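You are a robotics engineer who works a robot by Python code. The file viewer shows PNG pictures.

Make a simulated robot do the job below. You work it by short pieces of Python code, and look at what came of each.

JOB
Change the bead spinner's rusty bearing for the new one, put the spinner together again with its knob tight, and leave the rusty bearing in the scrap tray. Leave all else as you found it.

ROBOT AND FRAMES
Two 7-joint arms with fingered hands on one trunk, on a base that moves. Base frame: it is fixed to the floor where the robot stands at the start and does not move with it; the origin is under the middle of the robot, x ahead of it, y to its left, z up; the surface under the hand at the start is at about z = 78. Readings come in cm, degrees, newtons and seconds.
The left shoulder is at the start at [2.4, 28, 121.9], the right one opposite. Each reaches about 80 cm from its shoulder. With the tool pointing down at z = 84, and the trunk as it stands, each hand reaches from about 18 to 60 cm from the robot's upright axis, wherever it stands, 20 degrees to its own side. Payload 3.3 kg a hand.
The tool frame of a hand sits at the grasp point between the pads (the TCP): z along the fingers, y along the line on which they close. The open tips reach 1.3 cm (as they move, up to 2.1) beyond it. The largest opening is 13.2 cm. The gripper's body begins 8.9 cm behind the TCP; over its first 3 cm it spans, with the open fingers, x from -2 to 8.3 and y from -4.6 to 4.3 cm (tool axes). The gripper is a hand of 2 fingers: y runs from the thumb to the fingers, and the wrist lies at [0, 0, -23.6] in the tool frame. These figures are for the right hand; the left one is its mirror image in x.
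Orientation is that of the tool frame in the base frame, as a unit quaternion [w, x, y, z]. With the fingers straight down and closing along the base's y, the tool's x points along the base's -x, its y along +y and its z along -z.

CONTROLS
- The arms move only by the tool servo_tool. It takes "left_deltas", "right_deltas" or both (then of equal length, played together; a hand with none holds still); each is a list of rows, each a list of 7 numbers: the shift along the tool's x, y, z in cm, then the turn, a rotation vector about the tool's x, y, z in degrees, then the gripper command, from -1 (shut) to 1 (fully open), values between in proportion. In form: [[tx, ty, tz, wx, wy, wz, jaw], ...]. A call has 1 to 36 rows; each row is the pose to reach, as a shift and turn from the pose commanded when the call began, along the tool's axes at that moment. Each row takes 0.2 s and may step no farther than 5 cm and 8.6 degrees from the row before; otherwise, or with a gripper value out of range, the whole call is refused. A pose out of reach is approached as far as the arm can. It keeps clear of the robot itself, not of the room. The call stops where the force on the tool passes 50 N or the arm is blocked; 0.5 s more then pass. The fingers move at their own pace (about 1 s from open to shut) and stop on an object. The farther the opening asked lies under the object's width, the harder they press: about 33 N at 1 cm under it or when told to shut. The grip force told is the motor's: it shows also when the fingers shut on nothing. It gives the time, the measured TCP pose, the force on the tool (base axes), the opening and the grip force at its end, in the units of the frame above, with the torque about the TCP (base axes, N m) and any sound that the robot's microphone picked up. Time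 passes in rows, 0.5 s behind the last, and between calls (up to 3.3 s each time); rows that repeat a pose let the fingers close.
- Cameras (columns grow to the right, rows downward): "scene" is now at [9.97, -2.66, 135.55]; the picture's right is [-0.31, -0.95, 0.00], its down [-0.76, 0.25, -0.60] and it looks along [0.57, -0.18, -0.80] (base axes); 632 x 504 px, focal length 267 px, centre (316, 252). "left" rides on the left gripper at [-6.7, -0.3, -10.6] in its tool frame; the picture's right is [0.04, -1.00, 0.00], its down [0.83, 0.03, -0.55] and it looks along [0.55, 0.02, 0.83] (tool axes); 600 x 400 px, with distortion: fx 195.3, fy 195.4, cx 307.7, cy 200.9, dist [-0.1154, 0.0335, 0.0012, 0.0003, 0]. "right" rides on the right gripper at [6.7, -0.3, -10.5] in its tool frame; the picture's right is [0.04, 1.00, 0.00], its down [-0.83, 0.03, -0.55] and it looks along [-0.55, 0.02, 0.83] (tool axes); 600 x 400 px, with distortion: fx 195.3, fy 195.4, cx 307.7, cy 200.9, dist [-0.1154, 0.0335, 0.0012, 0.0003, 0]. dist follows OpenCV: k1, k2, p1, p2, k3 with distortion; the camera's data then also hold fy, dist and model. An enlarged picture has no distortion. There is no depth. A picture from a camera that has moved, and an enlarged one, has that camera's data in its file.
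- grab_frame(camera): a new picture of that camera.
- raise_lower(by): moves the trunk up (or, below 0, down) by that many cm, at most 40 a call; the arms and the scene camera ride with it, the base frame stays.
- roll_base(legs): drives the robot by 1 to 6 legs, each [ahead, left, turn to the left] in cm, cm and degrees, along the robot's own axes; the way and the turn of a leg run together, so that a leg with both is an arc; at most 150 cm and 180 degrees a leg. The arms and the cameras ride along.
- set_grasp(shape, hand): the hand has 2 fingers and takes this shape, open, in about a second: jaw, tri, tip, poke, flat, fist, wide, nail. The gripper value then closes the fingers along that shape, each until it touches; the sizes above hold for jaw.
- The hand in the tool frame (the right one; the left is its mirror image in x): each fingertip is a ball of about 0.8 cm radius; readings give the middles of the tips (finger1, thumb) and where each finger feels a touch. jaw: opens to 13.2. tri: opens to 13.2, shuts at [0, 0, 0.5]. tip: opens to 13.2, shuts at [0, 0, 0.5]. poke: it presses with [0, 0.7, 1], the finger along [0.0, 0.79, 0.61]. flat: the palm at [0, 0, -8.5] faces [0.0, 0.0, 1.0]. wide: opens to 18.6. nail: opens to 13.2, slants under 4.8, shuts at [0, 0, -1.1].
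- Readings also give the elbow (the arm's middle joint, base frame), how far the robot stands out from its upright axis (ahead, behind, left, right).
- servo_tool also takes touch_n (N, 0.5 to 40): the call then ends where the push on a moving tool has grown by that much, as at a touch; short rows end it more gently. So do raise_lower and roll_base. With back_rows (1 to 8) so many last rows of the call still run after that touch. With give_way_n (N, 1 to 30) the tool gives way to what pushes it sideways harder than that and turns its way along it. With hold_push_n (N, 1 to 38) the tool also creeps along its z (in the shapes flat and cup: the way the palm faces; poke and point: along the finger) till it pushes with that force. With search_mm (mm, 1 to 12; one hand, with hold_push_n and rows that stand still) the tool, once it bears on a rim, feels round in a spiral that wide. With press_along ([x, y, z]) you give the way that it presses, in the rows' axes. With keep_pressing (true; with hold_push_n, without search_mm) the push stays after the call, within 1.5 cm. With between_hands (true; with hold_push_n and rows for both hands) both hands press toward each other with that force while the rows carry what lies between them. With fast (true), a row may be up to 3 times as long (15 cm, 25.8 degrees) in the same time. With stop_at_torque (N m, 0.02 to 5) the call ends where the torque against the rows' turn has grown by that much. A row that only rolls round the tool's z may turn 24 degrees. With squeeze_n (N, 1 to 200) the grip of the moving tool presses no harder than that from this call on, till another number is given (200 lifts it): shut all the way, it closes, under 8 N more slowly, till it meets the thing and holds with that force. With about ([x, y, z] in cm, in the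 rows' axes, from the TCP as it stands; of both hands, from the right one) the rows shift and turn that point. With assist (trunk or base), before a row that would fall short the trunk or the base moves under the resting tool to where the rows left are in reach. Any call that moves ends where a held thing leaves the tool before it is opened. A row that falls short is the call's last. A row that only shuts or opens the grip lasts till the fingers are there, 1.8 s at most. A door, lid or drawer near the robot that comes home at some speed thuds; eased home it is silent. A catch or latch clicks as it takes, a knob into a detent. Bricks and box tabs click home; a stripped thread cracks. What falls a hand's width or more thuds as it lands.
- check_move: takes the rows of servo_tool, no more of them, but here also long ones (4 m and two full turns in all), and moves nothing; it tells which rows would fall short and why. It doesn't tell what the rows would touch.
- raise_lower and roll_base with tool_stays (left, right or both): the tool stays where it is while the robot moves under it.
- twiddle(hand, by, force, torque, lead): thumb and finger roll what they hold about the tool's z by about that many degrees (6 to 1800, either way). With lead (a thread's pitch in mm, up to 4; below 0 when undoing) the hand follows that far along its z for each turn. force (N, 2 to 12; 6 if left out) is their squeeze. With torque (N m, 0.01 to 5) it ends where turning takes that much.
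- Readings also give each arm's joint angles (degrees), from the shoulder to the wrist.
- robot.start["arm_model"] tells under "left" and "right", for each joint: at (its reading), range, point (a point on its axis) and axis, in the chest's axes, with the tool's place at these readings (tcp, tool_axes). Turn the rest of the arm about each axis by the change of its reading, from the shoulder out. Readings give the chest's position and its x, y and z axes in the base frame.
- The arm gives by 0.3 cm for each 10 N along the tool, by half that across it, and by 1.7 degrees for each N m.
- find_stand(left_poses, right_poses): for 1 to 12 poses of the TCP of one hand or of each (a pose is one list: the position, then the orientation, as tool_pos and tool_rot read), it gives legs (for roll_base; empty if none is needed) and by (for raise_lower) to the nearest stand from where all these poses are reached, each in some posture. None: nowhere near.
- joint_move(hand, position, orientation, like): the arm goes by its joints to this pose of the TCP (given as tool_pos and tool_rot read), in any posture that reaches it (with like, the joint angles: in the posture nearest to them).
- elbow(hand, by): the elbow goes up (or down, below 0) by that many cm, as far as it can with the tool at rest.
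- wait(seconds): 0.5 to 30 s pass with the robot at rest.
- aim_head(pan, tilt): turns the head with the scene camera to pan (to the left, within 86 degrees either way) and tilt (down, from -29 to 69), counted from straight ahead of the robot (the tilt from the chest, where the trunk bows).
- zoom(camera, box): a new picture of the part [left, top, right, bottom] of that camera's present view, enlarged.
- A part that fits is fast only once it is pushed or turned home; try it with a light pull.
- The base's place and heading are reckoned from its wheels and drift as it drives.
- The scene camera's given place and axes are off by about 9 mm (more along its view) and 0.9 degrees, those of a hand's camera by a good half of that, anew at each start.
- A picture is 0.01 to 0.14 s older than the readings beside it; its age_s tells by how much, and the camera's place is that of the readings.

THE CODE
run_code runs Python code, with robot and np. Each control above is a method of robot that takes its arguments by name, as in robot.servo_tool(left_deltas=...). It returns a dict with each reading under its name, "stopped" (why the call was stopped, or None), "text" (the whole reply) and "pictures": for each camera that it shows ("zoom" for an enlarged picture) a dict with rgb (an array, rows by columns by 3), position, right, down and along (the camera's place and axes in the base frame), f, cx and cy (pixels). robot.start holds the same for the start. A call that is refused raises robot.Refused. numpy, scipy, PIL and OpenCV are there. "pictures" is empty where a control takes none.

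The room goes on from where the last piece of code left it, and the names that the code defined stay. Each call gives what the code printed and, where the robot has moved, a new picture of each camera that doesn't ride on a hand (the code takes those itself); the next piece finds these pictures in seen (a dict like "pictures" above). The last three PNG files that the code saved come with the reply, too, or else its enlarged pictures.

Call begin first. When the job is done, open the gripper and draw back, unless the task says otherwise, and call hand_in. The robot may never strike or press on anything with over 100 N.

Request:
begin()

```text
The code runs in /workdir/runs/start0.
t: 0.0
left_tool_pos: [39.99, 9.2, 100.94]
left_tool_rot: [-0.001, 0.0, 1.0, 0.001]
left_force: [1.1, -0.1, 0.2]
left_torque: [0.01, -0.01, -0.01]
left_finger_gap: 13.19
left_grasp_force: 0.0
left_shape: jaw
left_fingertips: [[-0.02, 7.42, 0.55], [0.02, -7.53, 0.45]]
left_joint angles: [120.2, 3.1, -111.5, 88.0, -71.3, 29.5, -95.8]
left_elbow: [28.41, 27.09, 135.28]
right_tool_pos: [43.12, -28.8, 100.51]
right_tool_rot: [-0.001, 0.0, 1.0, 0.001]
right_force: [-0.2, 0.1, 0.3]
right_torque: [0.02, 0.01, -0.02]
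right_finger_gap: 13.19
right_grasp_force: 0.1
right_shape: jaw
right_fingertips: [[-0.06, 7.38, 0.54], [0.03, -7.41, 0.44]]
right_joint angles: [116.1, 32.4, -110.2, 89.8, -83.8, 20.8, 54.8]
right_elbow: [26.6, -41.17, 132.04]
trunk travel left (down, up): [-50.0, 26.1]
robot x, y, heading: [0.09, -0.26, -0.0]
stands out: [49.0, 28.0, 34.2, 48.8]
chest position: [0.88, 0.0, 121.91]
chest axes: [[0.9997, 0.0, -0.0239], [0.0, 1.0, 0.001], [0.0239, -0.001, 0.9997]]
head pan, tilt: [-18.0, 53.0]
at 0 s; pictures: scene
```

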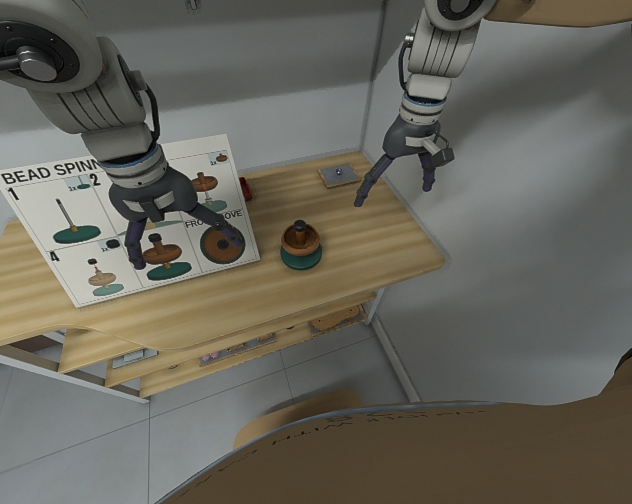

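```python
from PIL import Image
import numpy as np
print(robot.start.keys())
def save(p,name,scale=1):
    im=Image.fromarray(np.asarray(p['rgb']).astype(np.uint8))
    if scale!=1: im=im.resize((int(im.width*scale),int(im.height*scale)),Image.LANCZOS)
    im.save(name)
z=robot.zoom(camera='scene',box=[0,120,280,320]); print(z['text']); save(z['pictures']['zoom'],'z1.png')
z=robot.zoom(camera='scene',box=[230,145,390,285]); save(z['pictures']['zoom'],'z2.png')
r=robot.grab_frame(camera='right'); print(r['text']); save(r['pictures']['right'],'r.png',1.5)
print({k:v for k,v in r['pictures']['right'].items() if k!='rgb'})
```

```text
dict_keys(['stopped', 'text', 't', 'left_tool_pos', 'left_tool_rot', 'left_force', 'left_torque', 'left_finger_gap', 'left_grasp_force', 'left_shape', 'left_fingertips', 'left_joint angles', 'left_elbow', 'right_tool_pos', 'right_tool_rot', 'right_force', 'right_torque', 'right_finger_gap', 'right_grasp_force', 'right_shape', 'right_fingertips', 'right_joint angles', 'right_elbow', 'trunk travel left (down, up)', 'robot x, y, heading', 'stands out', 'chest position', 'chest axes', 'head pan, tilt', 'pictures', 'arm_model'])
2.26 times; it has an f, cx and cy of its own
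taken
{'position': array([ 36.38, -29.07, 111.11]), 'right': array([-4.130e-02,  9.992e-01,  5.000e-04]), 'down': array([0.8337, 0.0342, 0.5511]), 'along': array([ 0.5506,  0.0232, -0.8344]), 'f': 195.3, 'cx': 307.7, 'cy': 200.9, 'fy': 195.4, 'dist': array([-0.1154,  0.0335,  0.0012,  0.0003,  0.    ]), 'model': 'radial', 'age_s': 0.044}
at 0 s; pictures: z1.png, z2.png, r.png
```

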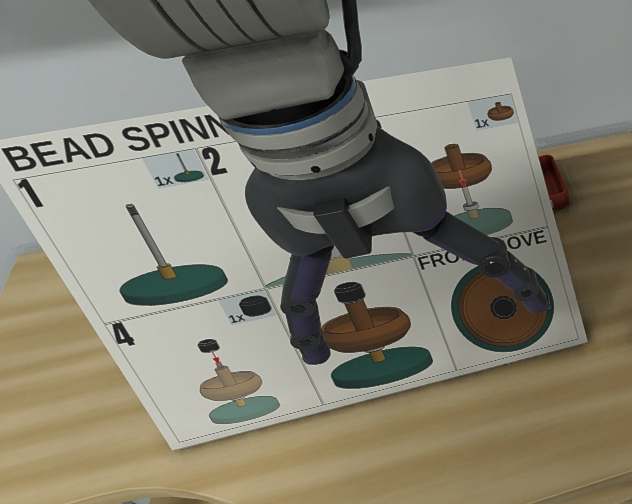

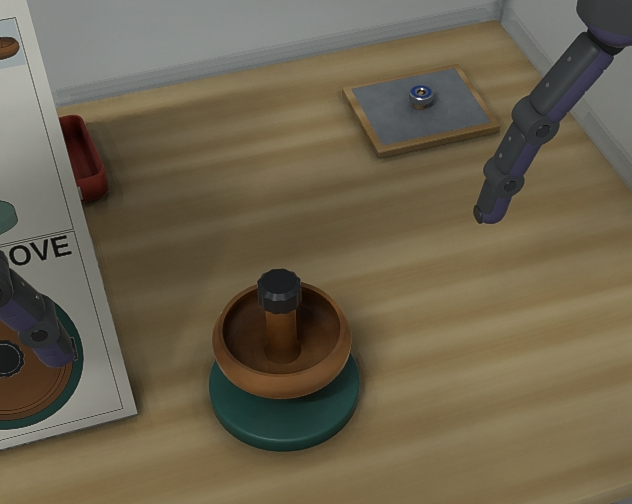

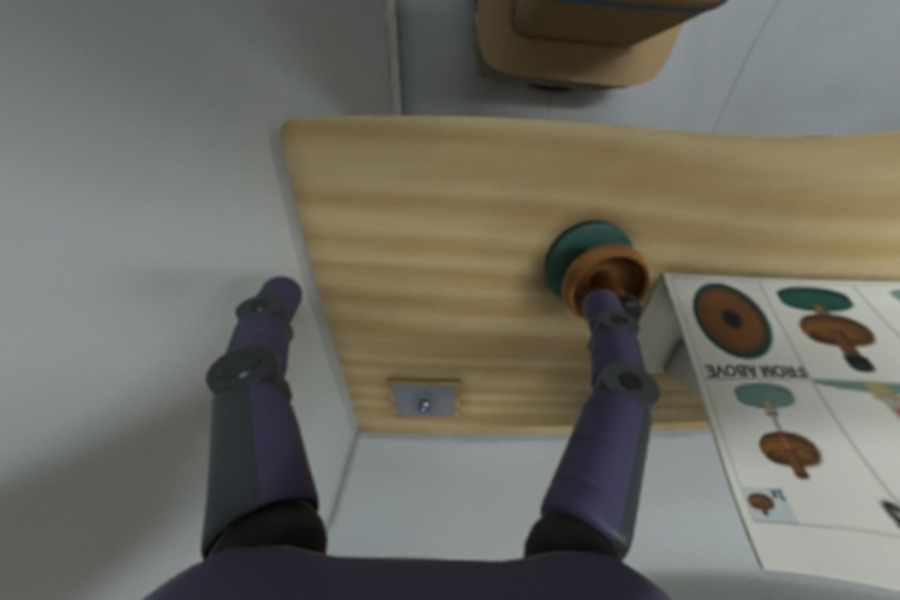

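```python
r=robot.grab_frame(camera='left'); save(r['pictures']['left'],'l.png',1.5)
print({k:v for k,v in r['pictures']['left'].items() if k!='rgb'})
print({k:v for k,v in robot.start['pictures']['scene'].items() if k!='rgb'})
print(robot.start['arm_model'])
```

```text
{'position': array([ 46.53,   8.71, 111.62]), 'right': array([-0.042 , -0.9992, -0.002 ]), 'down': array([-0.8316,  0.0339,  0.5543]), 'along': array([-0.5537,  0.0249, -0.8323]), 'f': 195.3, 'cx': 307.7, 'cy': 200.9, 'fy': 195.4, 'dist': array([-0.1154,  0.0335,  0.0012,  0.0003,  0.    ]), 'model': 'radial', 'age_s': 0.048}
{'position': array([  9.97,  -2.66, 135.55]), 'right': array([-3.084e-01, -9.513e-01,  3.000e-04]), 'down': array([-0.7625,  0.247 , -0.5981]), 'along': array([ 0.5688, -0.1847, -0.8015]), 'f': 267.1, 'cx': 316.0, 'cy': 252.0, 'age_s': 0.023}
{'left': {'at': [120.21, 3.12, -111.48, 87.98, -71.33, 29.53, -95.77], 'range': [[-66.0, 170.0], [-23.0, 147.0], [-147.0, 147.0], [2.0, 144.0], [-84.0, 84.0], [-115.0, 115.0], [-172.0, 172.0]], 'point': [[1.48, 21.54, 0.07], [1.48, 28.15, 0.06], [9.0, 28.63, 4.48], [27.2, 27.11, 13.98], [34.75, 9.01, 10.07], [38.38, 9.35, 4.01], [38.53, 9.35, -1.49]], 'axis': [[0.0, -1.0, 0.001], [-0.5068, 0.0009, 0.8621], [-0.8608, -0.0549, -0.506], [0.4544, 0.3647, -0.8127], [-0.8522, -0.0877, -0.5158], [-0.1003, 0.995, -0.0035], [-0.0268, 0.0008, 0.9996]], 'slides': [False, False, False, False, False, False, False], 'tcp': [39.02, 9.33, -19.62], 'tool_axes': [[-0.9996, 0.0001, -0.0268], [0.0002, 1.0, -0.0008], [0.0268, -0.0008, -0.9996]]}, 'right': {'at': [116.13, 32.36, -110.24, 89.77, -83.77, 20.8, 54.85], 'range': [[-66.0, 170.0], [-23.0, 147.0], [-147.0, 147.0], [2.0, 144.0], [-84.0, 84.0], [-115.0, 115.0], [-172.0, 172.0]], 'point': [[1.48, -21.29, 0.11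], [1.48, -27.9, 0.12], [8.09, -32.57, 3.4], [25.23, -41.23, 10.81], [39.38, -27.1, 10.17], [41.61, -28.56, 3.61], [41.76, -28.57, -1.89]], 'axis': [[0.0, -1.0, 0.001], [0.4442, -0.0009, -0.8959], [0.7568, -0.5349, 0.3757], [-0.2508, 0.2932, 0.9226], [0.7544, -0.5381, 0.3761], [0.5759, 0.8174, 0.0144], [0.0268, -0.0012, -0.9996]], 'slides': [False, False, False, False, False, False, False], 'tcp': [42.24, -28.59, -20.02], 'tool_axes': [[-0.9996, 0.0003, -0.0268], [0.0004, 1.0, -0.0012], [0.0268, -0.0012, -0.9996]]}}
at 0 s; pictures: l.png
```

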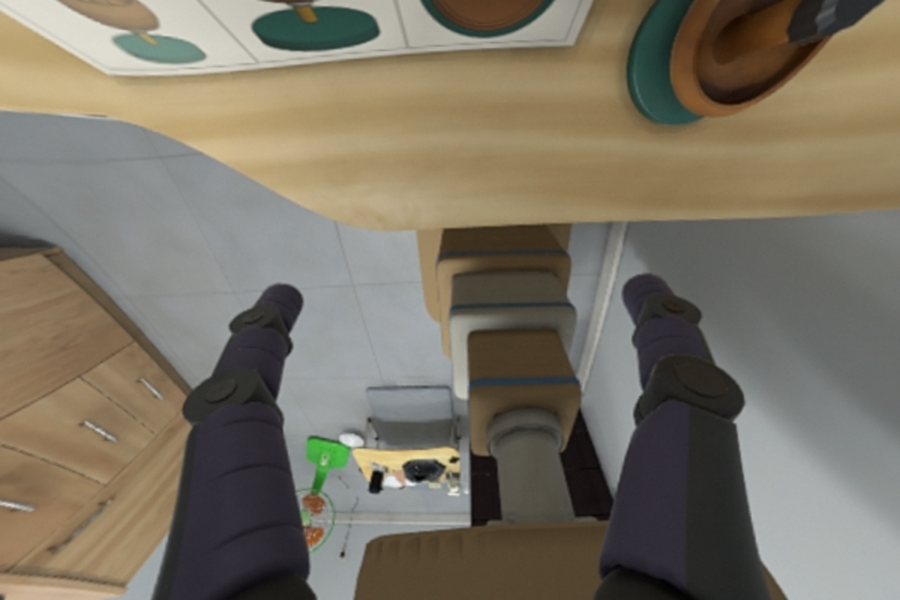

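```python
from scipy.spatial.transform import Rotation as Rot, Slerp
import cv2
def q2R(q): return Rot.from_quat([q[1],q[2],q[3],q[0]]).as_matrix()
def R2q(R):
    q=Rot.from_matrix(R).as_quat(); return [q[3],q[0],q[1],q[2]]
S={'last':robot.start}
def upd(r):
    if 'left_tool_pos' in r: S['last']=r
    return r
def pose(h):
    r=S['last']; return np.array(r[h+'_tool_pos'],float), q2R(r[h+'_tool_rot'])
def brief(r,h=None):
    for hh in ([h] if h else ['left','right']):
        print(hh,'pos',r[hh+'_tool_pos'],'rot',r[hh+'_tool_rot'],'F',r[hh+'_force'],'T',r[hh+'_torque'],'gap',r[hh+'_finger_gap'],'gf',r[hh+'_grasp_force'],'J',r[hh+'_joint angles'])
    print('t',r['t'],'stopped:',r['stopped'])
JAW={'left':1.0,'right':1.0}
def rows_to(h,p,R=None,jaw=None,step=4.0,astep=7.0,n=None):
    p0,R0=pose(h)
    if R is None: R=R0
    if jaw is None: jaw=JAW[h]
    d=R0.T@(np.array(p,float)-p0)
    w=Rot.from_matrix(R0.T@R).as_rotvec(degrees=True)
    if n is None: n=int(max(1,np.ceil(np.linalg.norm(d)/step),np.ceil(np.linalg.norm(w)/astep)))
    return [[*(d*i/n),*(w*i/n),jaw] for i in range(1,n+1)]
def fl(rows): return [[float(x) for x in r] for r in rows]
def move(h,p,R=None,jaw=None,step=4.0,astep=7.0,quiet=False,**kw):
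    if jaw is not None: JAW[h]=jaw
    while True:
        rows=rows_to(h,p,R,None,step,astep)
        more=len(rows)>36
        r=upd(robot.servo_tool(**{h+'_deltas':fl(rows[:36])},**kw))
        if not more or r['stopped']: break
    if not quiet: brief(r,h)
    return r
def ray(p,u,v):
    if 'dist' in p and p.get('dist') is not None:
        K=np.array([[p['f'],0,p['cx']],[0,p.get('fy',p['f']),p['cy']],[0,0,1]])
        xy=cv2.undistortPoints(np.array([[[u,v]]],float),K,np.array(p['dist'],float))[0,0]
    else: xy=[(u-p['cx'])/p['f'],(v-p['cy'])/p['f']]
    d=np.array(p['along'])+xy[0]*np.array(p['right'])+xy[1]*np.array(p['down'])
    return np.array(p['position'],float), d/np.linalg.norm(d)
def onz(p,u,v,z):
    o,d=ray(p,u,v); return o+d*(z-o[2])/d[2]
def proj(p,X):
    d=np.array(X,float)-np.array(p['position'])
    x,y,z=d@np.array(p['right']),d@np.array(p['down']),d@np.array(p['along'])
    x/=z;y/=z
    if 'dist' in p and p.get('dist') is not None:
        k1,k2,p1,p2,k3=p['dist']; r2=x*x+y*y; k=1+k1*r2+k2*r2*r2+k3*r2**3
        x,y=x*k+2*p1*x*y+p2*(r2+2*x*x), y*k+p1*(r2+2*y*y)+2*p2*x*y
    return np.array([p['cx']+p['f']*x,p['cy']+p.get('fy',p['f'])*y])
def tri(rays):
    A=np.zeros((3,3));b=np.zeros(3)
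    for o,d in rays:
        M=np.eye(3)-np.outer(d,d);A+=M;b+=M@o
    X=np.linalg.solve(A,b)
    return X,[float(np.linalg.norm((np.eye(3)-np.outer(d,d))@(X-o))) for o,d in rays]
def zoom(cam,box,name):
    z=robot.zoom(camera=cam,box=[int(b) for b in box])['pictures']['zoom']; save(z,name); return z
def grab(cam,name=None,scale=1.5):
    p=robot.grab_frame(camera=cam)['pictures'][cam]
    if name: save(p,name,scale)
    return p
r=move('left',[28,36,104])
r=upd(robot.aim_head(pan=18,tilt=42)); print(r['text'])
p=grab('scene')
print(proj(p,[52.5,-1,78]),proj(p,[52.8,42,78]))
```

```text
left pos [27.53, 36.16, 104.43] rot [-0.001, 0.0, 1.0, 0.001] F [1.2, 0.8, -0.1] T [0.04, 0.0, -0.01] gap 13.19 gf 0.1 J [147.2, 58.7, -125.0, 133.8, -82.8, 29.4, -111.7]
t 2.8 stopped: None
t: 4.2
left_tool_pos: [27.55, 36.17, 104.42]
left_tool_rot: [-0.001, 0.0, 1.0, 0.001]
left_force: [-0.6, -0.2, -0.5]
left_torque: [0.0, -0.03, -0.02]
left_finger_gap: 13.19
left_grasp_force: 0.0
left_shape: jaw
left_fingertips: [[-0.02, 7.42, 0.55], [0.02, -7.53, 0.45]]
left_joint angles: [147.2, 58.7, -125.0, 133.8, -82.8, 29.4, -111.8]
left_elbow: [13.38, 51.86, 135.44]
right_tool_pos: [43.17, -28.61, 100.42]
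right_tool_rot: [-0.001, 0.0, 1.0, 0.001]
right_force: [-0.1, -0.9, 0.3]
right_torque: [-0.03, 0.01, 0.01]
right_finger_gap: 13.19
right_grasp_force: 0.0
right_shape: jaw
right_fingertips: [[-0.06, 7.38, 0.54], [0.03, -7.41, 0.44]]
right_joint angles: [116.1, 32.2, -110.3, 89.3, -83.8, 21.0, 54.5]
right_elbow: [26.63, -41.39, 131.99]
trunk travel left (down, up): [-50.0, 26.1]
robot x, y, heading: [0.09, -0.26, -0.0]
stands out: [48.0, 28.0, 58.7, 48.5]
chest position: [0.77, 0.1, 121.81]
chest axes: [[0.9997, 0.0, -0.0232], [0.0, 1.0, -0.0005], [0.0232, 0.0005, 0.9997]]
head pan, tilt: [17.9, 41.9]
[380.96769139 323.38831771] [233.13348338 283.27424227]
at 4 s; pictures: scene
```

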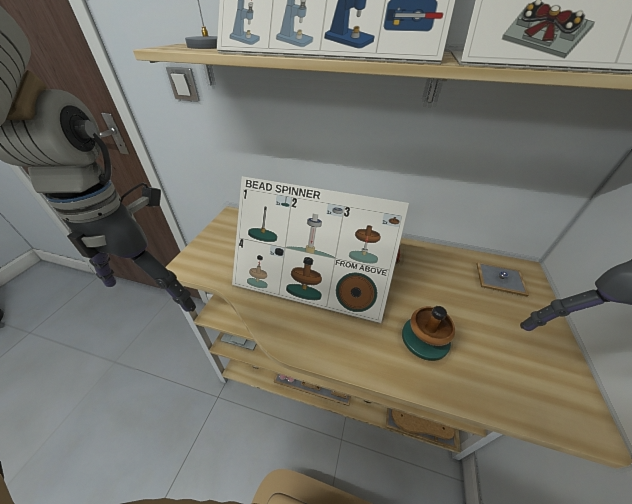

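```python
z=zoom('scene',[225,170,420,330],'z1.png')
z=zoom('scene',[280,195,350,265],'z2.png')
zs=zoom('scene',[390,295,470,365],'z3.png')
```

```text
at 4 s; pictures: z1.png, z2.png, z3.png
```

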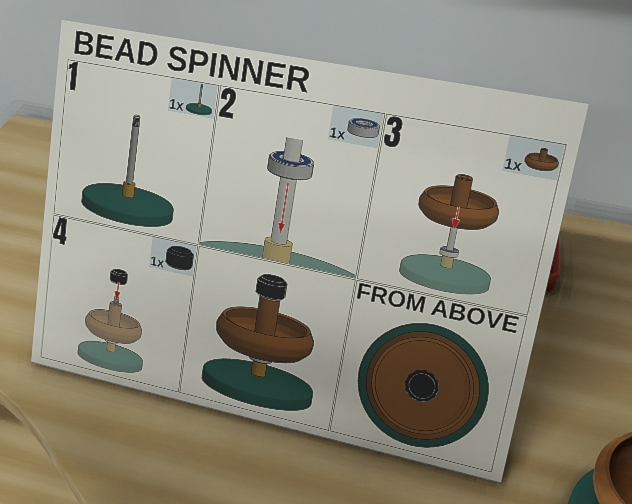

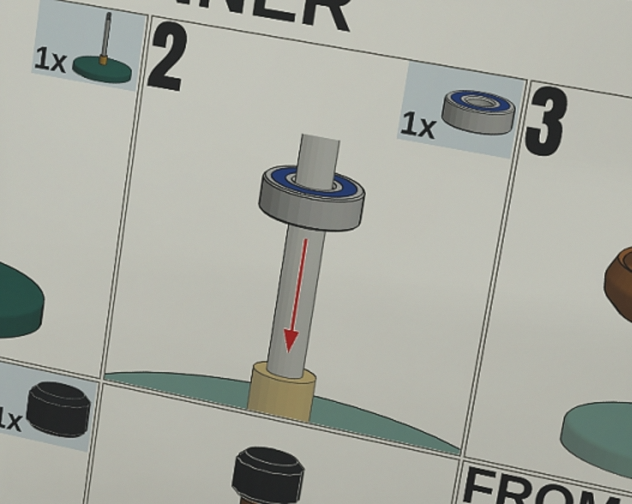

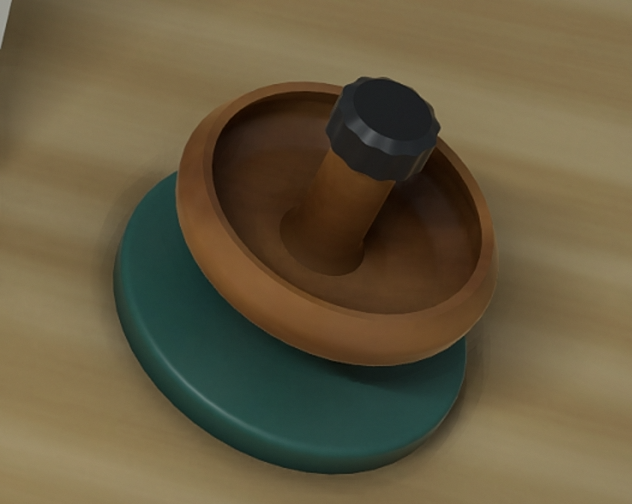

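```python
z=zoom('scene',[235,185,300,245],'z1.png')
z=zoom('scene',[235,240,335,310],'z2.png')
zb1=zoom('scene',[472,252,532,302],'z3.png')
```

```text
at 4 s; pictures: z1.png, z2.png, z3.png
```

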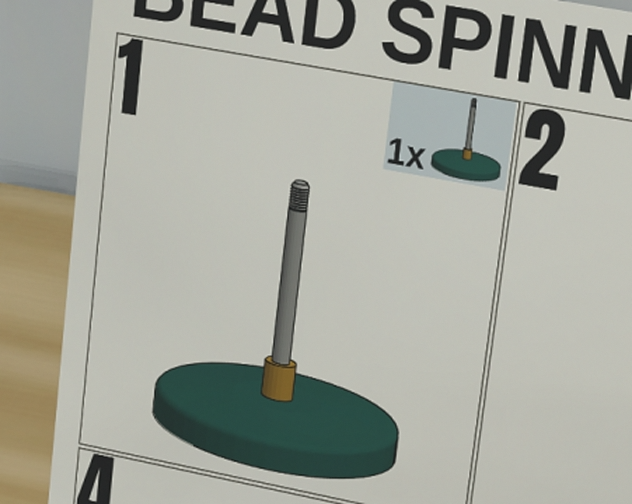

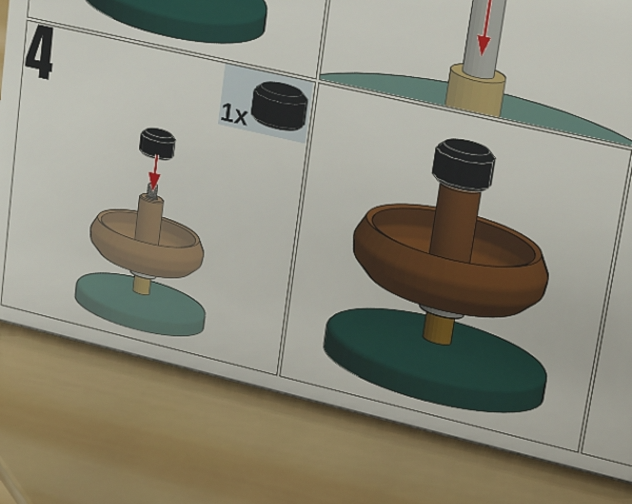

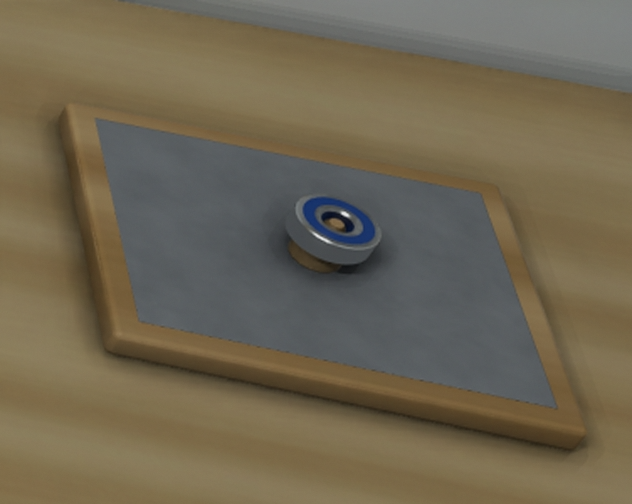

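```python
z=zoom('scene',[335,200,415,270],'z1.png')
z=zoom('scene',[200,300,480,480],'z2.png')
z=zoom('scene',[120,0,632,130],'z3.png')
```

```text
at 4 s; pictures: z1.png, z2.png, z3.png
```

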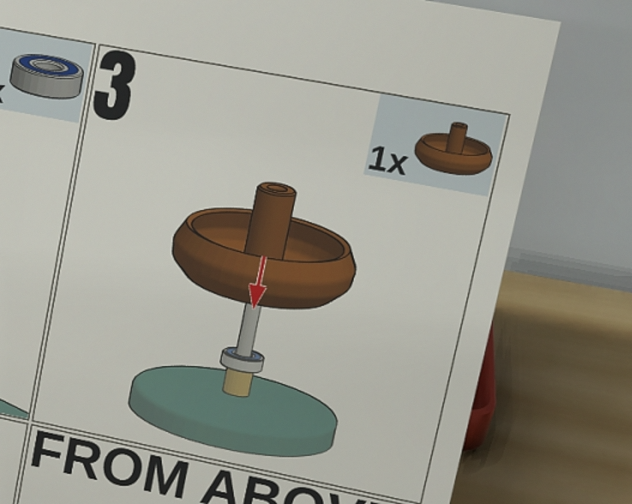

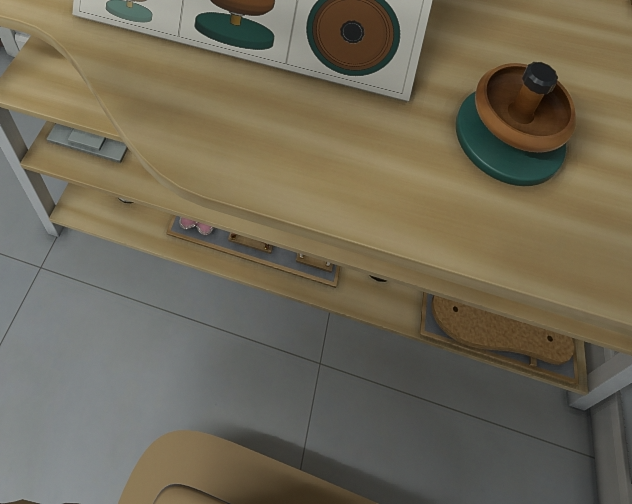

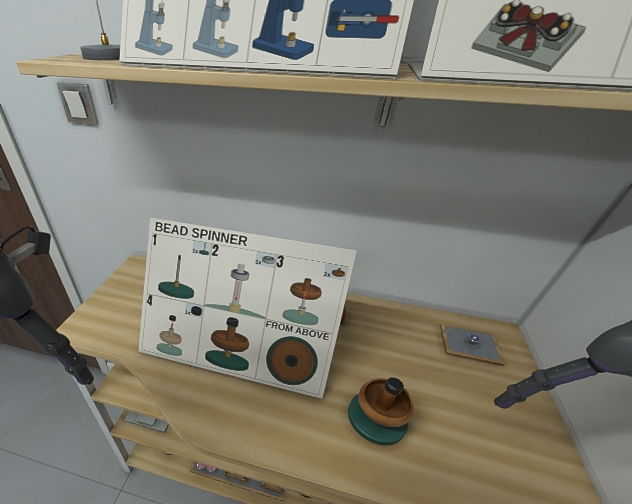

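```python
p=grab('scene'); p0=robot.start['pictures']['scene']
for n,(u,v) in dict(corner=(543,262),backleft=(228,207),frontright=(630,462),boardBR=(382,322),boardBL=(233,286),bearing=(503,274),front=(280,365)).items(): print(n,onz(p,u,v,78).round(1))
print('start'); 
for n,(u,v) in dict(corner=(361,150),frontright=(445,264),tray=(248,201),tray2=(244,177)).items(): print(n,onz(p0,u,v,78).round(1))
print('board TR',tri([ray(p,409,203),ray(p0,227,134)]))
print({k:v for k,v in p.items() if k!='rgb'})
for xx in (65,70,75): 
    o,d=ray(p,316,62); print('shelf',o+d*(xx-o[0])/d[0])
o,d=ray(p,432,100); print('bracket',o+d*(90-o[0])/d[0])
o,d=ray(p,432,80); print('bracket',o+d*(90-o[0])/d[0])
```

```text
corner [ 90.8 -46.8  78. ]
backleft [88.2 65.5 78. ]
frontright [ 37.7 -46.7  78. ]
boardBR [53.  -1.2 78. ]
boardBL [51.9 41.5 78. ]
bearing [ 81.2 -33.8  78. ]
front [34.6 19.2 78. ]
start
corner [ 91.1 -46.8  78. ]
frontright [ 36.8 -46.6  78. ]
tray [76.4 -1.8 78. ]
tray2 [88.6 -2.4 78. ]
board TR (array([ 69.98100517,  -1.22285519, 103.40987972]), [0.15342206121842333, 0.15342206121843205])
{'position': array([ 10.96,   2.94, 137.2 ]), 'right': array([ 3.079e-01, -9.514e-01, -5.000e-04]), 'down': array([-0.6383, -0.2061, -0.7417]), 'along': array([ 0.7055,  0.2287, -0.6708]), 'f': 267.1, 'cx': 316.0, 'cy': 252.0, 'age_s': 0.045}
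shelf [ 65.          20.43094815 130.52645296]
shelf [ 70.          22.04928162 129.90898932]
shelf [ 75.          23.66761509 129.29152568]
bracket [ 90.          -1.47726128 120.83708823]
bracket [ 90.          -0.33277381 124.97362676]
at 4 s; pictures: none, as the robot has not moved
```

```python
for n,(u,v) in dict(a=(370,322),b=(410,402),c=(378,320),d=(421,402),legR=(367,323),legL=(147,402)).items(): print(n,onz(p0,u,v,0).round(1),onz(p0,u,v,7).round(1))
for n,(u,v) in dict(legR=(457,459),legL=(224,381)).items(): print(n,onz(p,u,v,0).round(1))
r=upd(robot.aim_head(pan=-35,tilt=35)); pA=grab('scene','a.png',1.3)
r=upd(robot.aim_head(pan=0,tilt=69)); pB=grab('scene','b.png',1.3)
r=upd(robot.aim_head(pan=-10,tilt=15)); pC=grab('scene','c.png',1.3)
```

```text
a [ 53.3 -46.8   0. ] [ 51.1 -44.6   7. ]
b [ 13.8 -48.    0. ] [ 13.6 -45.7   7. ]
c [ 53.  -51.4   0. ] [ 50.8 -48.8   7. ]
d [ 12.3 -52.7   0. ] [ 12.2 -50.1   7. ]
legR [ 53.3 -45.1   0. ] [ 51.1 -42.9   7. ]
legL [50.  63.6  0. ] [47.9 60.2  7. ]
legR [ 52.1 -44.8   0. ]
legL [49.8 63.9  0. ]
at 9 s; pictures: scene, a.png, b.png, c.png
```

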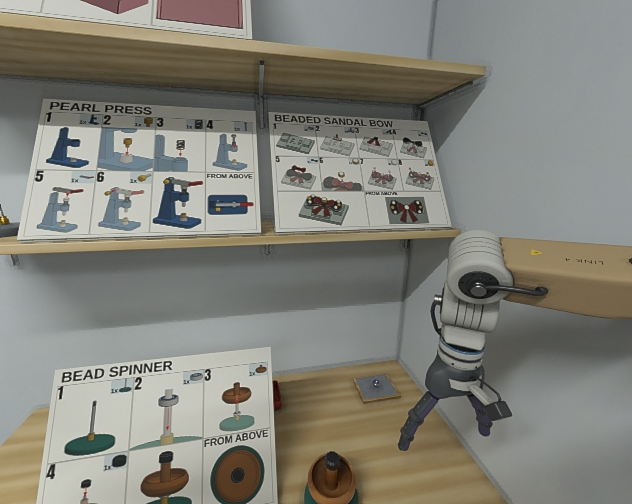

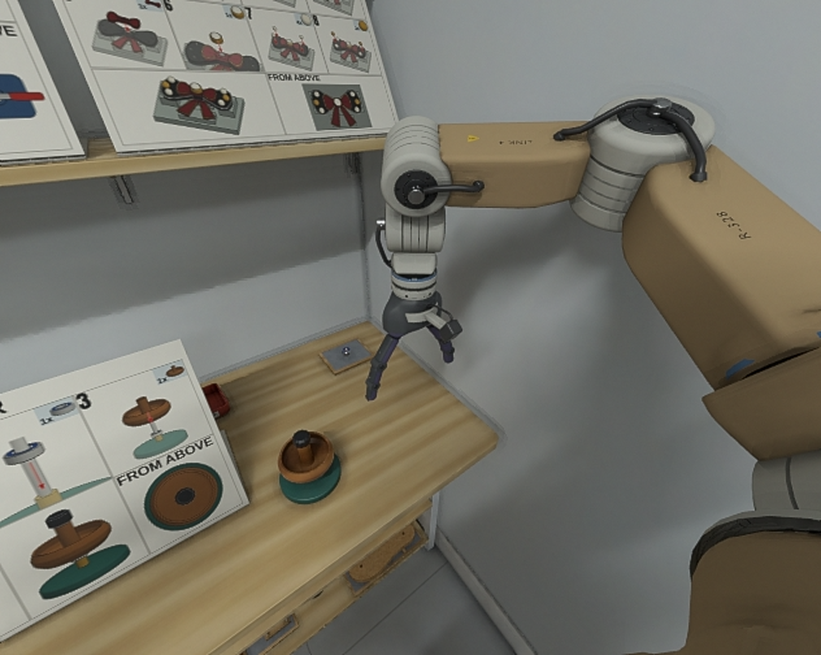

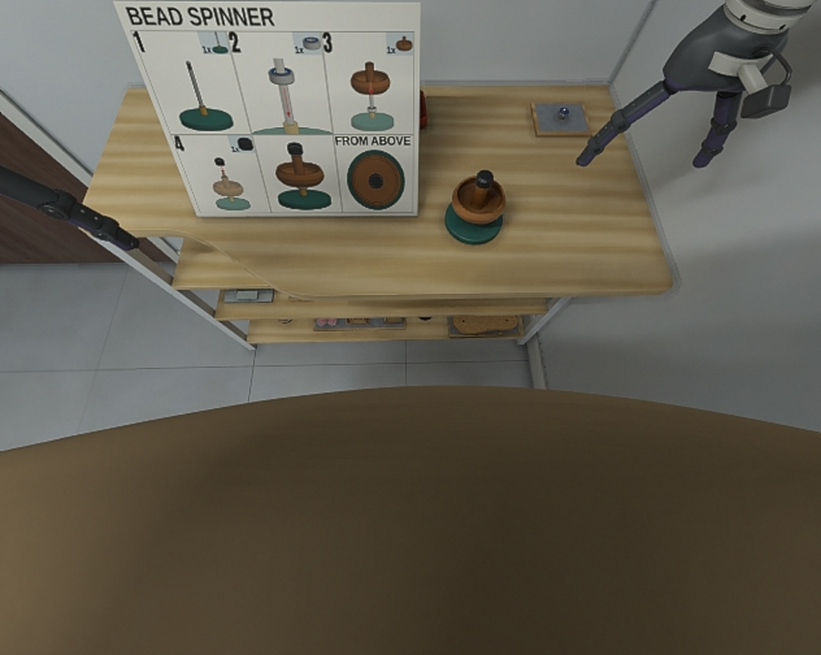

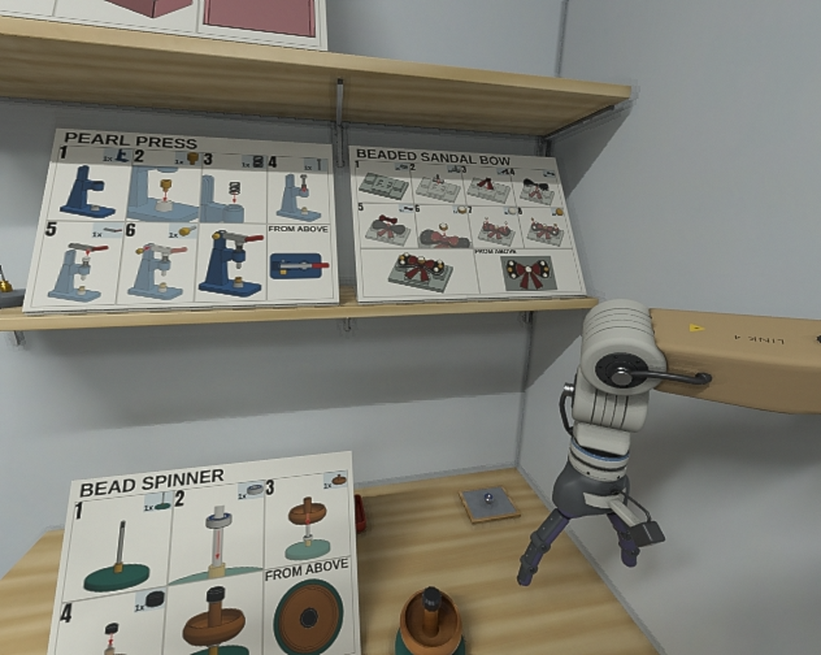

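```python
o,d=ray(pC,459,230); print('shelf end',o+d*(-47-o[1])/d[1])
o,d=ray(pC,398,360); print('table corner',onz(pC,398,360,78))
r=upd(robot.roll_base(legs=[[0,12,0]])); print(r['text'])
r=upd(robot.aim_head(pan=-25,tilt=45))
```

```text
shelf end [ 69.50644815 -47.         130.14558572]
table corner [ 90.27942582 -46.03918121  78.        ]
t: 10.5
left_tool_pos: [27.43, 48.35, 104.3]
left_tool_rot: [-0.001, -0.002, 1.0, 0.0]
left_force: [0.2, 0.4, 1.0]
left_torque: [0.0, -0.02, 0.04]
left_finger_gap: 13.19
left_grasp_force: 0.0
left_shape: jaw
left_fingertips: [[-0.02, 7.42, 0.55], [0.02, -7.53, 0.45]]
left_joint angles: [147.2, 58.7, -125.0, 133.7, -82.8, 29.4, -111.8]
left_elbow: [13.1, 64.02, 135.21]
right_tool_pos: [43.09, -16.4, 100.44]
right_tool_rot: [-0.001, -0.002, 1.0, -0.001]
right_force: [-0.1, 0.5, 0.2]
right_torque: [-0.05, 0.0, 0.0]
right_finger_gap: 13.19
right_grasp_force: 0.1
right_shape: jaw
right_fingertips: [[-0.06, 7.38, 0.54], [0.03, -7.41, 0.44]]
right_joint angles: [116.1, 32.2, -110.3, 89.3, -83.8, 21.0, 54.6]
right_elbow: [26.39, -28.99, 131.69]
trunk travel left (down, up): [-49.9, 26.1]
robot x, y, heading: [-0.12, 12.31, 0.0]
stands out: [48.0, 28.0, 58.8, 48.4]
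chest position: [0.81, 12.03, 121.76]
chest axes: [[0.9997, 0.0028, -0.0232], [-0.0029, 1.0, -0.0014], [0.0232, 0.0015, 0.9997]]
head pan, tilt: [-9.9, 15.0]
at 12 s; pictures: scene
```

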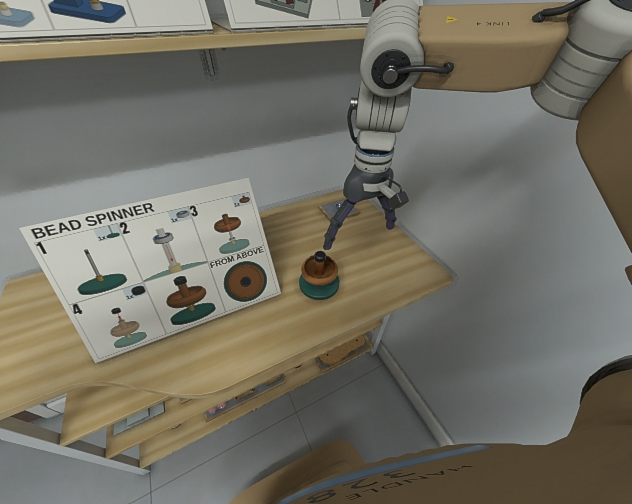

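```python
pr=grab('right','r.png')
c=proj(pr,[52,-12,83]); print(c)
zr1=zoom('right',[c[0]-75,c[1]-50,c[0]+75,c[1]+50],'z1.png')
ps=grab('scene'); c=proj(ps,[52,-12,83]); print(c)
zs1=zoom('scene',[c[0]-40,c[1]-32,c[0]+40,c[1]+32],'z2.png')
print({k:v for k,v in zr1.items() if k!='rgb'},zr1['rgb'].shape)
```

```text
[332.99165209 186.4157934 ]
[318.4279948  270.68211511]
{'position': array([ 36.46, -16.85, 111.13]), 'right': array([-4.360e-02,  9.991e-01, -2.000e-04]), 'down': array([0.8333, 0.0365, 0.5516]), 'along': array([ 0.5512,  0.0239, -0.8341]), 'f': 744.3, 'cx': 201.2, 'cy': 258.0, 'age_s': 0.031} (396, 600, 3)
at 12 s; pictures: r.png, z1.png, z2.png
```

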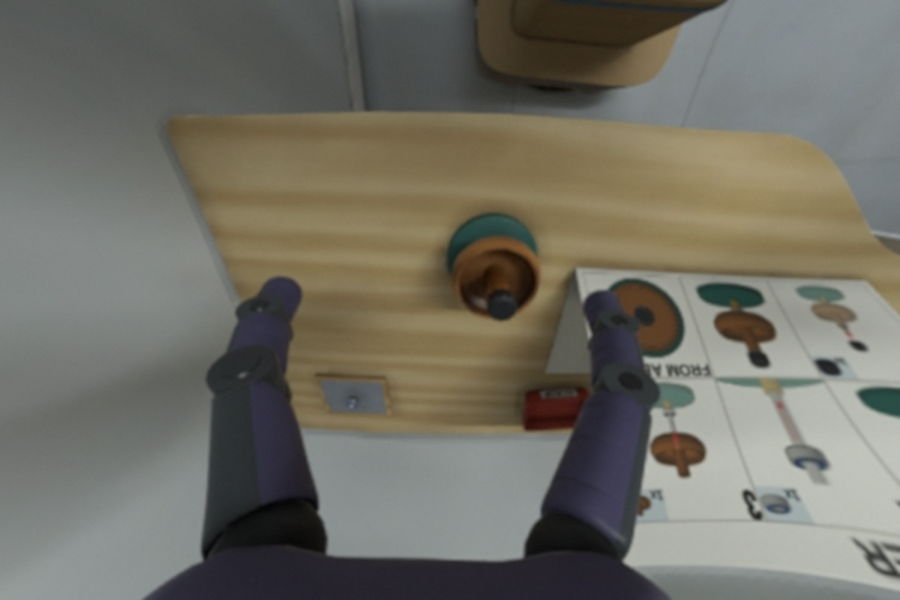

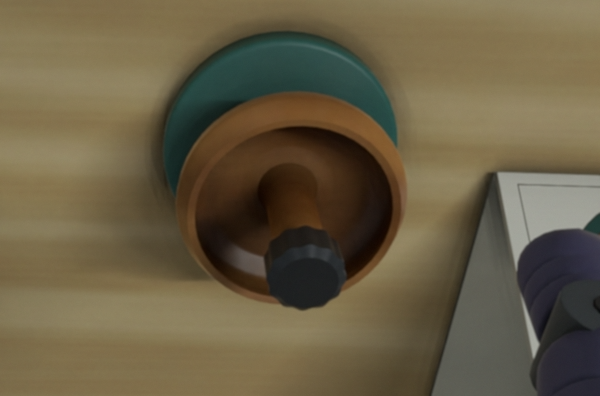

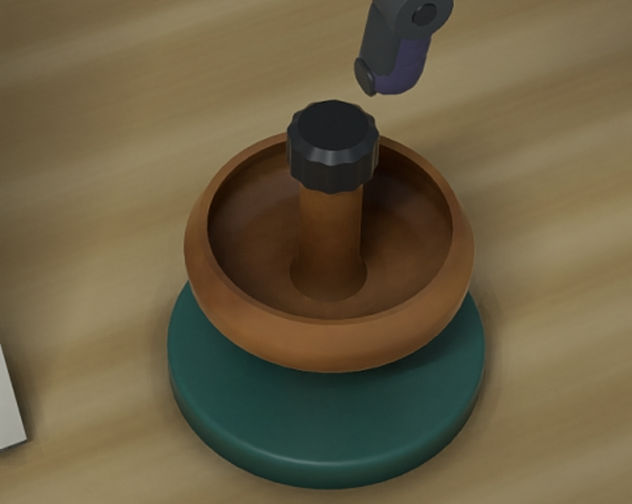

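```python
zt=zoom('right',[330,235,420,295],'z1.png')
Image.open('z1.png').rotate(180).save('z1.png')
print(tri([ray(zr1,306,280),ray(zs1,333,125)]))
for u,v in [(350,259),(392,259),(350,286),(385,286)]: print(onz(pr,u,v,79.5).round(1))
for u,v in [(364,249),(384,179)]: print(onz(pr,u,v,78).round(1))
```

```text
(array([ 51.80955395, -12.38704125,  89.2616419 ]), [0.09784345649148148, 0.0978434564914618])
[74.  -4.8 79.5]
[73.9  5.9 79.5]
[85.6 -2.7 79.5]
[85.7  7.5 79.5]
[72.  -1.4 78. ]
[52.6 -1.4 78. ]
at 12 s; pictures: z1.png
```

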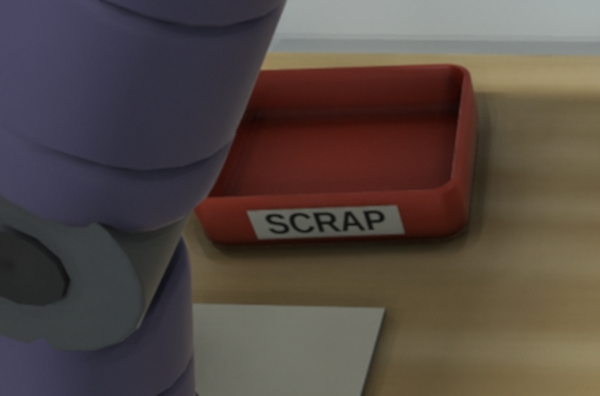

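```python
from scipy.optimize import least_squares
AM=robot.start['arm_model']
def fk_chest(h,q):
    m=AM[h]; R=np.eye(3); t=np.zeros(3); pts=[]
    for i in range(7):
        a=np.array(m['axis'][i]);a/=np.linalg.norm(a);P=np.array(m['point'][i])
        pts.append(R@P+t)
        Ri=Rot.from_rotvec(a*np.radians(q[i]-m['at'][i])).as_matrix()
        t=R@(P-Ri@P)+t; R=R@Ri
    return R@np.array(m['tcp'])+t, R@np.array(m['tool_axes']).T, np.array(pts)
def chest(r=None):
    r=r or S['last']; return np.array(r['chest position']),np.array(r['chest axes']).T
def mkchest(x,y,hd,z):
    Rz=Rot.from_euler('z',hd,degrees=True).as_matrix()
    return np.array([x,y,z])+Rz@np.array([0.85,0,0]), Rz@Rot.from_euler('y',1.35,degrees=True).as_matrix()
def fk(h,q,C=None):
    c,Rc=C or chest(); p,R,pts=fk_chest(h,q); return c+Rc@p,Rc@R,c+pts@Rc.T
for h in ('left','right'):
    p_,R_,pts=fk(h,S['last'][h+'_joint angles']); print(p_.round(2),S['last'][h+'_tool_pos'],np.round(R2q(R_),3),pts.round(1),S['last'][h+'_elbow'])
def ik(h,p,R,q0,C=None,w0=0.002):
    rg=np.array(AM[h]['range']); q0=np.clip(np.array(q0,float),rg[:,0]+1.1,rg[:,1]-1.1)
    def f(q):
        pp,RR,_=fk(h,q,C); return np.r_[pp-p,Rot.from_matrix(RR.T@R).as_rotvec(degrees=True)*0.3,w0*(q-q0)]
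    s=least_squares(f,q0,bounds=(rg[:,0]+1,rg[:,1]-1)); return s.x,np.linalg.norm(s.fun[:6])
def ori(az,pitch,roll=0):
    # tool z at azimuth az, pitched down by pitch (90=straight down); roll=0: tool x points down/back
    z=np.array([np.cos(np.radians(az))*np.cos(np.radians(pitch)),np.sin(np.radians(az))*np.cos(np.radians(pitch)),-np.sin(np.radians(pitch))])
    y=np.array([-np.sin(np.radians(az)),np.cos(np.radians(az)),0]); x=np.cross(y,z)
    return np.c_[x,y,z]@Rot.from_euler('z',roll,degrees=True).as_matrix()
print(ori(0,90).round(2))
pl=grab('left','l.png')
```

```text
[ 27.07  48.43 104.45] [27.56, 48.37, 104.42] [ 0.    -0.001  1.    -0.   ] [[  2.3  33.7 121.8]
 [  2.2  40.3 121.7]
 [  4.7  47.8 125.5]
 [ 13.1  64.  135. ]
 [ 23.8  47.2 134.2]
 [ 27.   48.4 128.1]
 [ 27.   48.4 122.6]] [13.12, 63.7, 135.11]
[ 42.74 -16.35 100.77] [43.11, -16.65, 100.52] [ 0.001 -0.001  1.    -0.   ] [[  2.4  -9.2 121.8]
 [  2.4 -15.8 121.8]
 [  9.1 -20.4 125. ]
 [ 26.5 -29.  132. ]
 [ 40.6 -14.9 131. ]
 [ 42.7 -16.3 124.4]
 [ 42.7 -16.4 118.9]] [26.46, -29.23, 132.06]
[[-1.  0.  0.]
 [ 0.  1.  0.]
 [-0.  0. -1.]]
at 12 s; pictures: l.png
```

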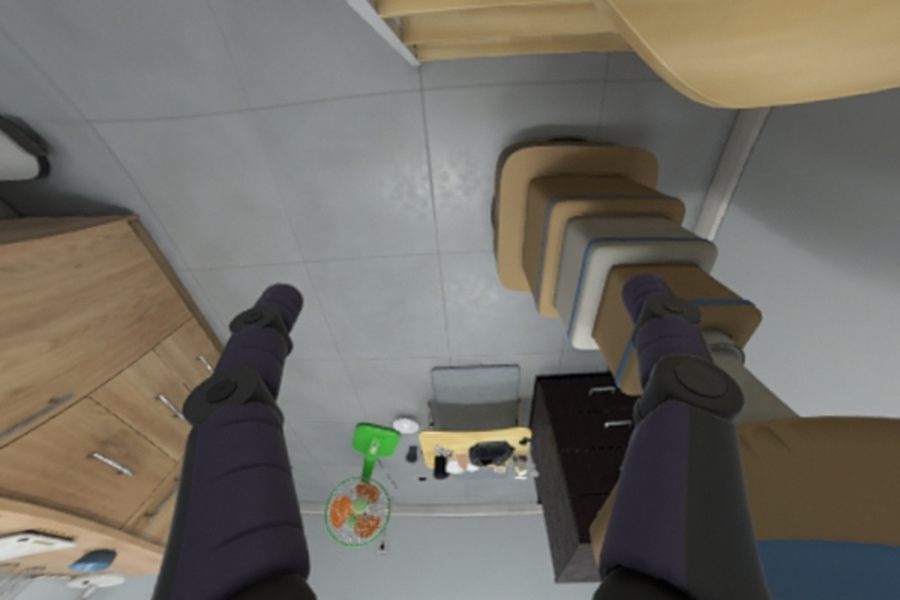

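```python
pl0={'position': np.array([ 46.53,   8.71, 111.62]), 'right': np.array([-0.042 , -0.9992, -0.002 ]), 'down': np.array([-0.8316,  0.0339,  0.5543]), 'along': np.array([-0.5537,  0.0249, -0.8323]), 'f': 195.3, 'cx': 307.7, 'cy': 200.9, 'fy': 195.4, 'dist': np.array([-0.1154,  0.0335,  0.0012,  0.0003,  0.    ])}
for a,b in [((470,383),(579,380)),((451,309),(574,306)),((438,259),(570,255))]:
    o,d1=ray(pl0,a[0]/1.5,a[1]/1.5); o,d2=ray(pl0,b[0]/1.5,b[1]/1.5)
    xs=np.arange(0,30,0.1); Y=[(o+d1*(x-o[0])/d1[0])[1]+(o+d2*(x-o[0])/d2[0])[1]+0.5 for x in xs]
    x=xs[np.argmin(np.abs(Y))]; print(x,o+d1*(x-o[0])/d1[0],o+d2*(x-o[0])/d2[0])
print(onz(pr,550/1.5,88/1.5,0),onz(pr,550/1.5,85/1.5,15),onz(pr,550/1.5,85/1.5,25))
rng=np.random.default_rng(0)
def sols(h,p,R,C,n=25):
    rg=np.array(AM[h]['range']); out=[]
    for i in range(n):
        q0=rg[:,0]+(rg[:,1]-rg[:,0])*rng.uniform(0.1,0.9,7)
        q,e=ik(h,np.array(p,float),R,q0,C)
        if e<0.1: out.append((np.min(np.minimum(q-rg[:,0],rg[:,1]-q)),q,fk(h,q,C)[2][3]))
    out.sort(key=lambda t:-t[0]); return out
for st in [(10,10,0,112),(10,10,-15,112),(12,5,-15,110),(8,12,-25,110),(15,8,0,110)]:
    C=mkchest(*st); print(st)
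    for h,p_,R_ in [('left',[51.8,-12.4,79],ori(-25,20)),('right',[51.8,-12.4,88],ori(0,90)),('right',[51.8,-12.4,96],ori(0,90))]:
        o=sols(h,p_,R_,C,12); print('  ',h,len(o),[(round(m),q.round().tolist(),e.round().tolist()) for m,q,e in o[:2]])
```

```text
7.9 [ 7.9         8.97364462 78.46440477] [ 7.9        -9.48806146 78.73803946]
11.9 [11.9        12.43771802 62.27467218] [ 11.9        -12.92905271  62.68984507]
16.0 [16.         15.85780064 46.78458271] [ 16.         -16.35577801  46.93067971]
[26.46082741 11.1287967   0.        ] [27.0909106   7.22585309 15.        ] [28.06553761  4.72134325 25.        ]
(10, 10, 0, 112)
   left 0 []
   right 1 [(6, [129.0, 15.0, -141.0, 99.0, -46.0, 31.0, 79.0], [36.0, -24.0, 128.0])]
   right 3 [(1, [124.0, 22.0, -111.0, 89.0, -83.0, 30.0, 63.0], [36.0, -27.0, 126.0]), (1, [124.0, 22.0, -111.0, 89.0, -83.0, 30.0, 63.0], [36.0, -27.0, 126.0])]
(10, 10, -15, 112)
   left 7 [(3, [69.0, -20.0, -118.0, 72.0, -19.0, -82.0, -138.0], [40.0, 19.0, 101.0]), (1, [29.0, -22.0, -87.0, 60.0, 65.0, -44.0, 108.0], [28.0, 20.0, 89.0])]
   right 2 [(2, [108.0, -2.0, -109.0, 58.0, -82.0, 25.0, 44.0], [33.0, -21.0, 119.0]), (1, [107.0, -2.0, -108.0, 58.0, -83.0, 23.0, 43.0], [33.0, -21.0, 119.0])]
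   right 5 [(1, [120.0, -6.0, -118.0, 54.0, -83.0, 42.0, 40.0], [31.0, -19.0, 125.0]), (1, [120.0, -6.0, -119.0, 54.0, -83.0, 42.0, 40.0], [31.0, -19.0, 125.0])]
(12, 5, -15, 110)
   left 9 [(13, [69.0, -10.0, -113.0, 92.0, -25.0, -94.0, -136.0], [44.0, 17.0, 98.0]), (11, [67.0, -12.0, -109.0, 90.0, -43.0, -94.0, -123.0], [44.0, 17.0, 98.0])]
   right 4 [(15, [122.0, -8.0, -126.0, 74.0, -59.0, 40.0, 68.0], [33.0, -23.0, 123.0]), (1, [111.0, -5.0, -105.0, 64.0, -83.0, 25.0, 54.0], [35.0, -24.0, 119.0])]
   right 2 [(12, [128.0, -10.0, -122.0, 64.0, -72.0, 49.0, 56.0], [32.0, -22.0, 126.0]), (1, [141.0, -13.0, -146.0, 77.0, -25.0, 60.0, 87.0], [28.0, -20.0, 130.0])]
(8, 12, -25, 110)
   left 9 [(13, [69.0, -10.0, -108.0, 78.0, -23.0, -88.0, -139.0], [42.0, 19.0, 98.0]), (12, [69.0, -11.0, -107.0, 77.0, -33.0, -88.0, -131.0], [42.0, 18.0, 99.0])]
   right 1 [(1, [91.0, -21.0, 4.0, 3.0, -54.0, -95.0, -40.0], [27.0, -16.0, 113.0])]
   right 0 []
(15, 8, 0, 110)
   left 0 []
   right 5 [(22, [127.0, 23.0, -123.0, 111.0, -62.0, 25.0, 85.0], [41.0, -29.0, 125.0]), (1, [113.0, 27.0, -101.0, 108.0, -83.0, 18.0, 80.0], [43.0, -31.0, 120.0])]
   right 2 [(1, [129.0, 25.0, -106.0, 104.0, -83.0, 33.0, 76.0], [40.0, -30.0, 126.0]), (1, [128.0, 25.0, -106.0, 104.0, -83.0, 33.0, 76.0], [40.0, -30.0, 126.0])]
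at 12 s; pictures: none, as the robot has not moved
```

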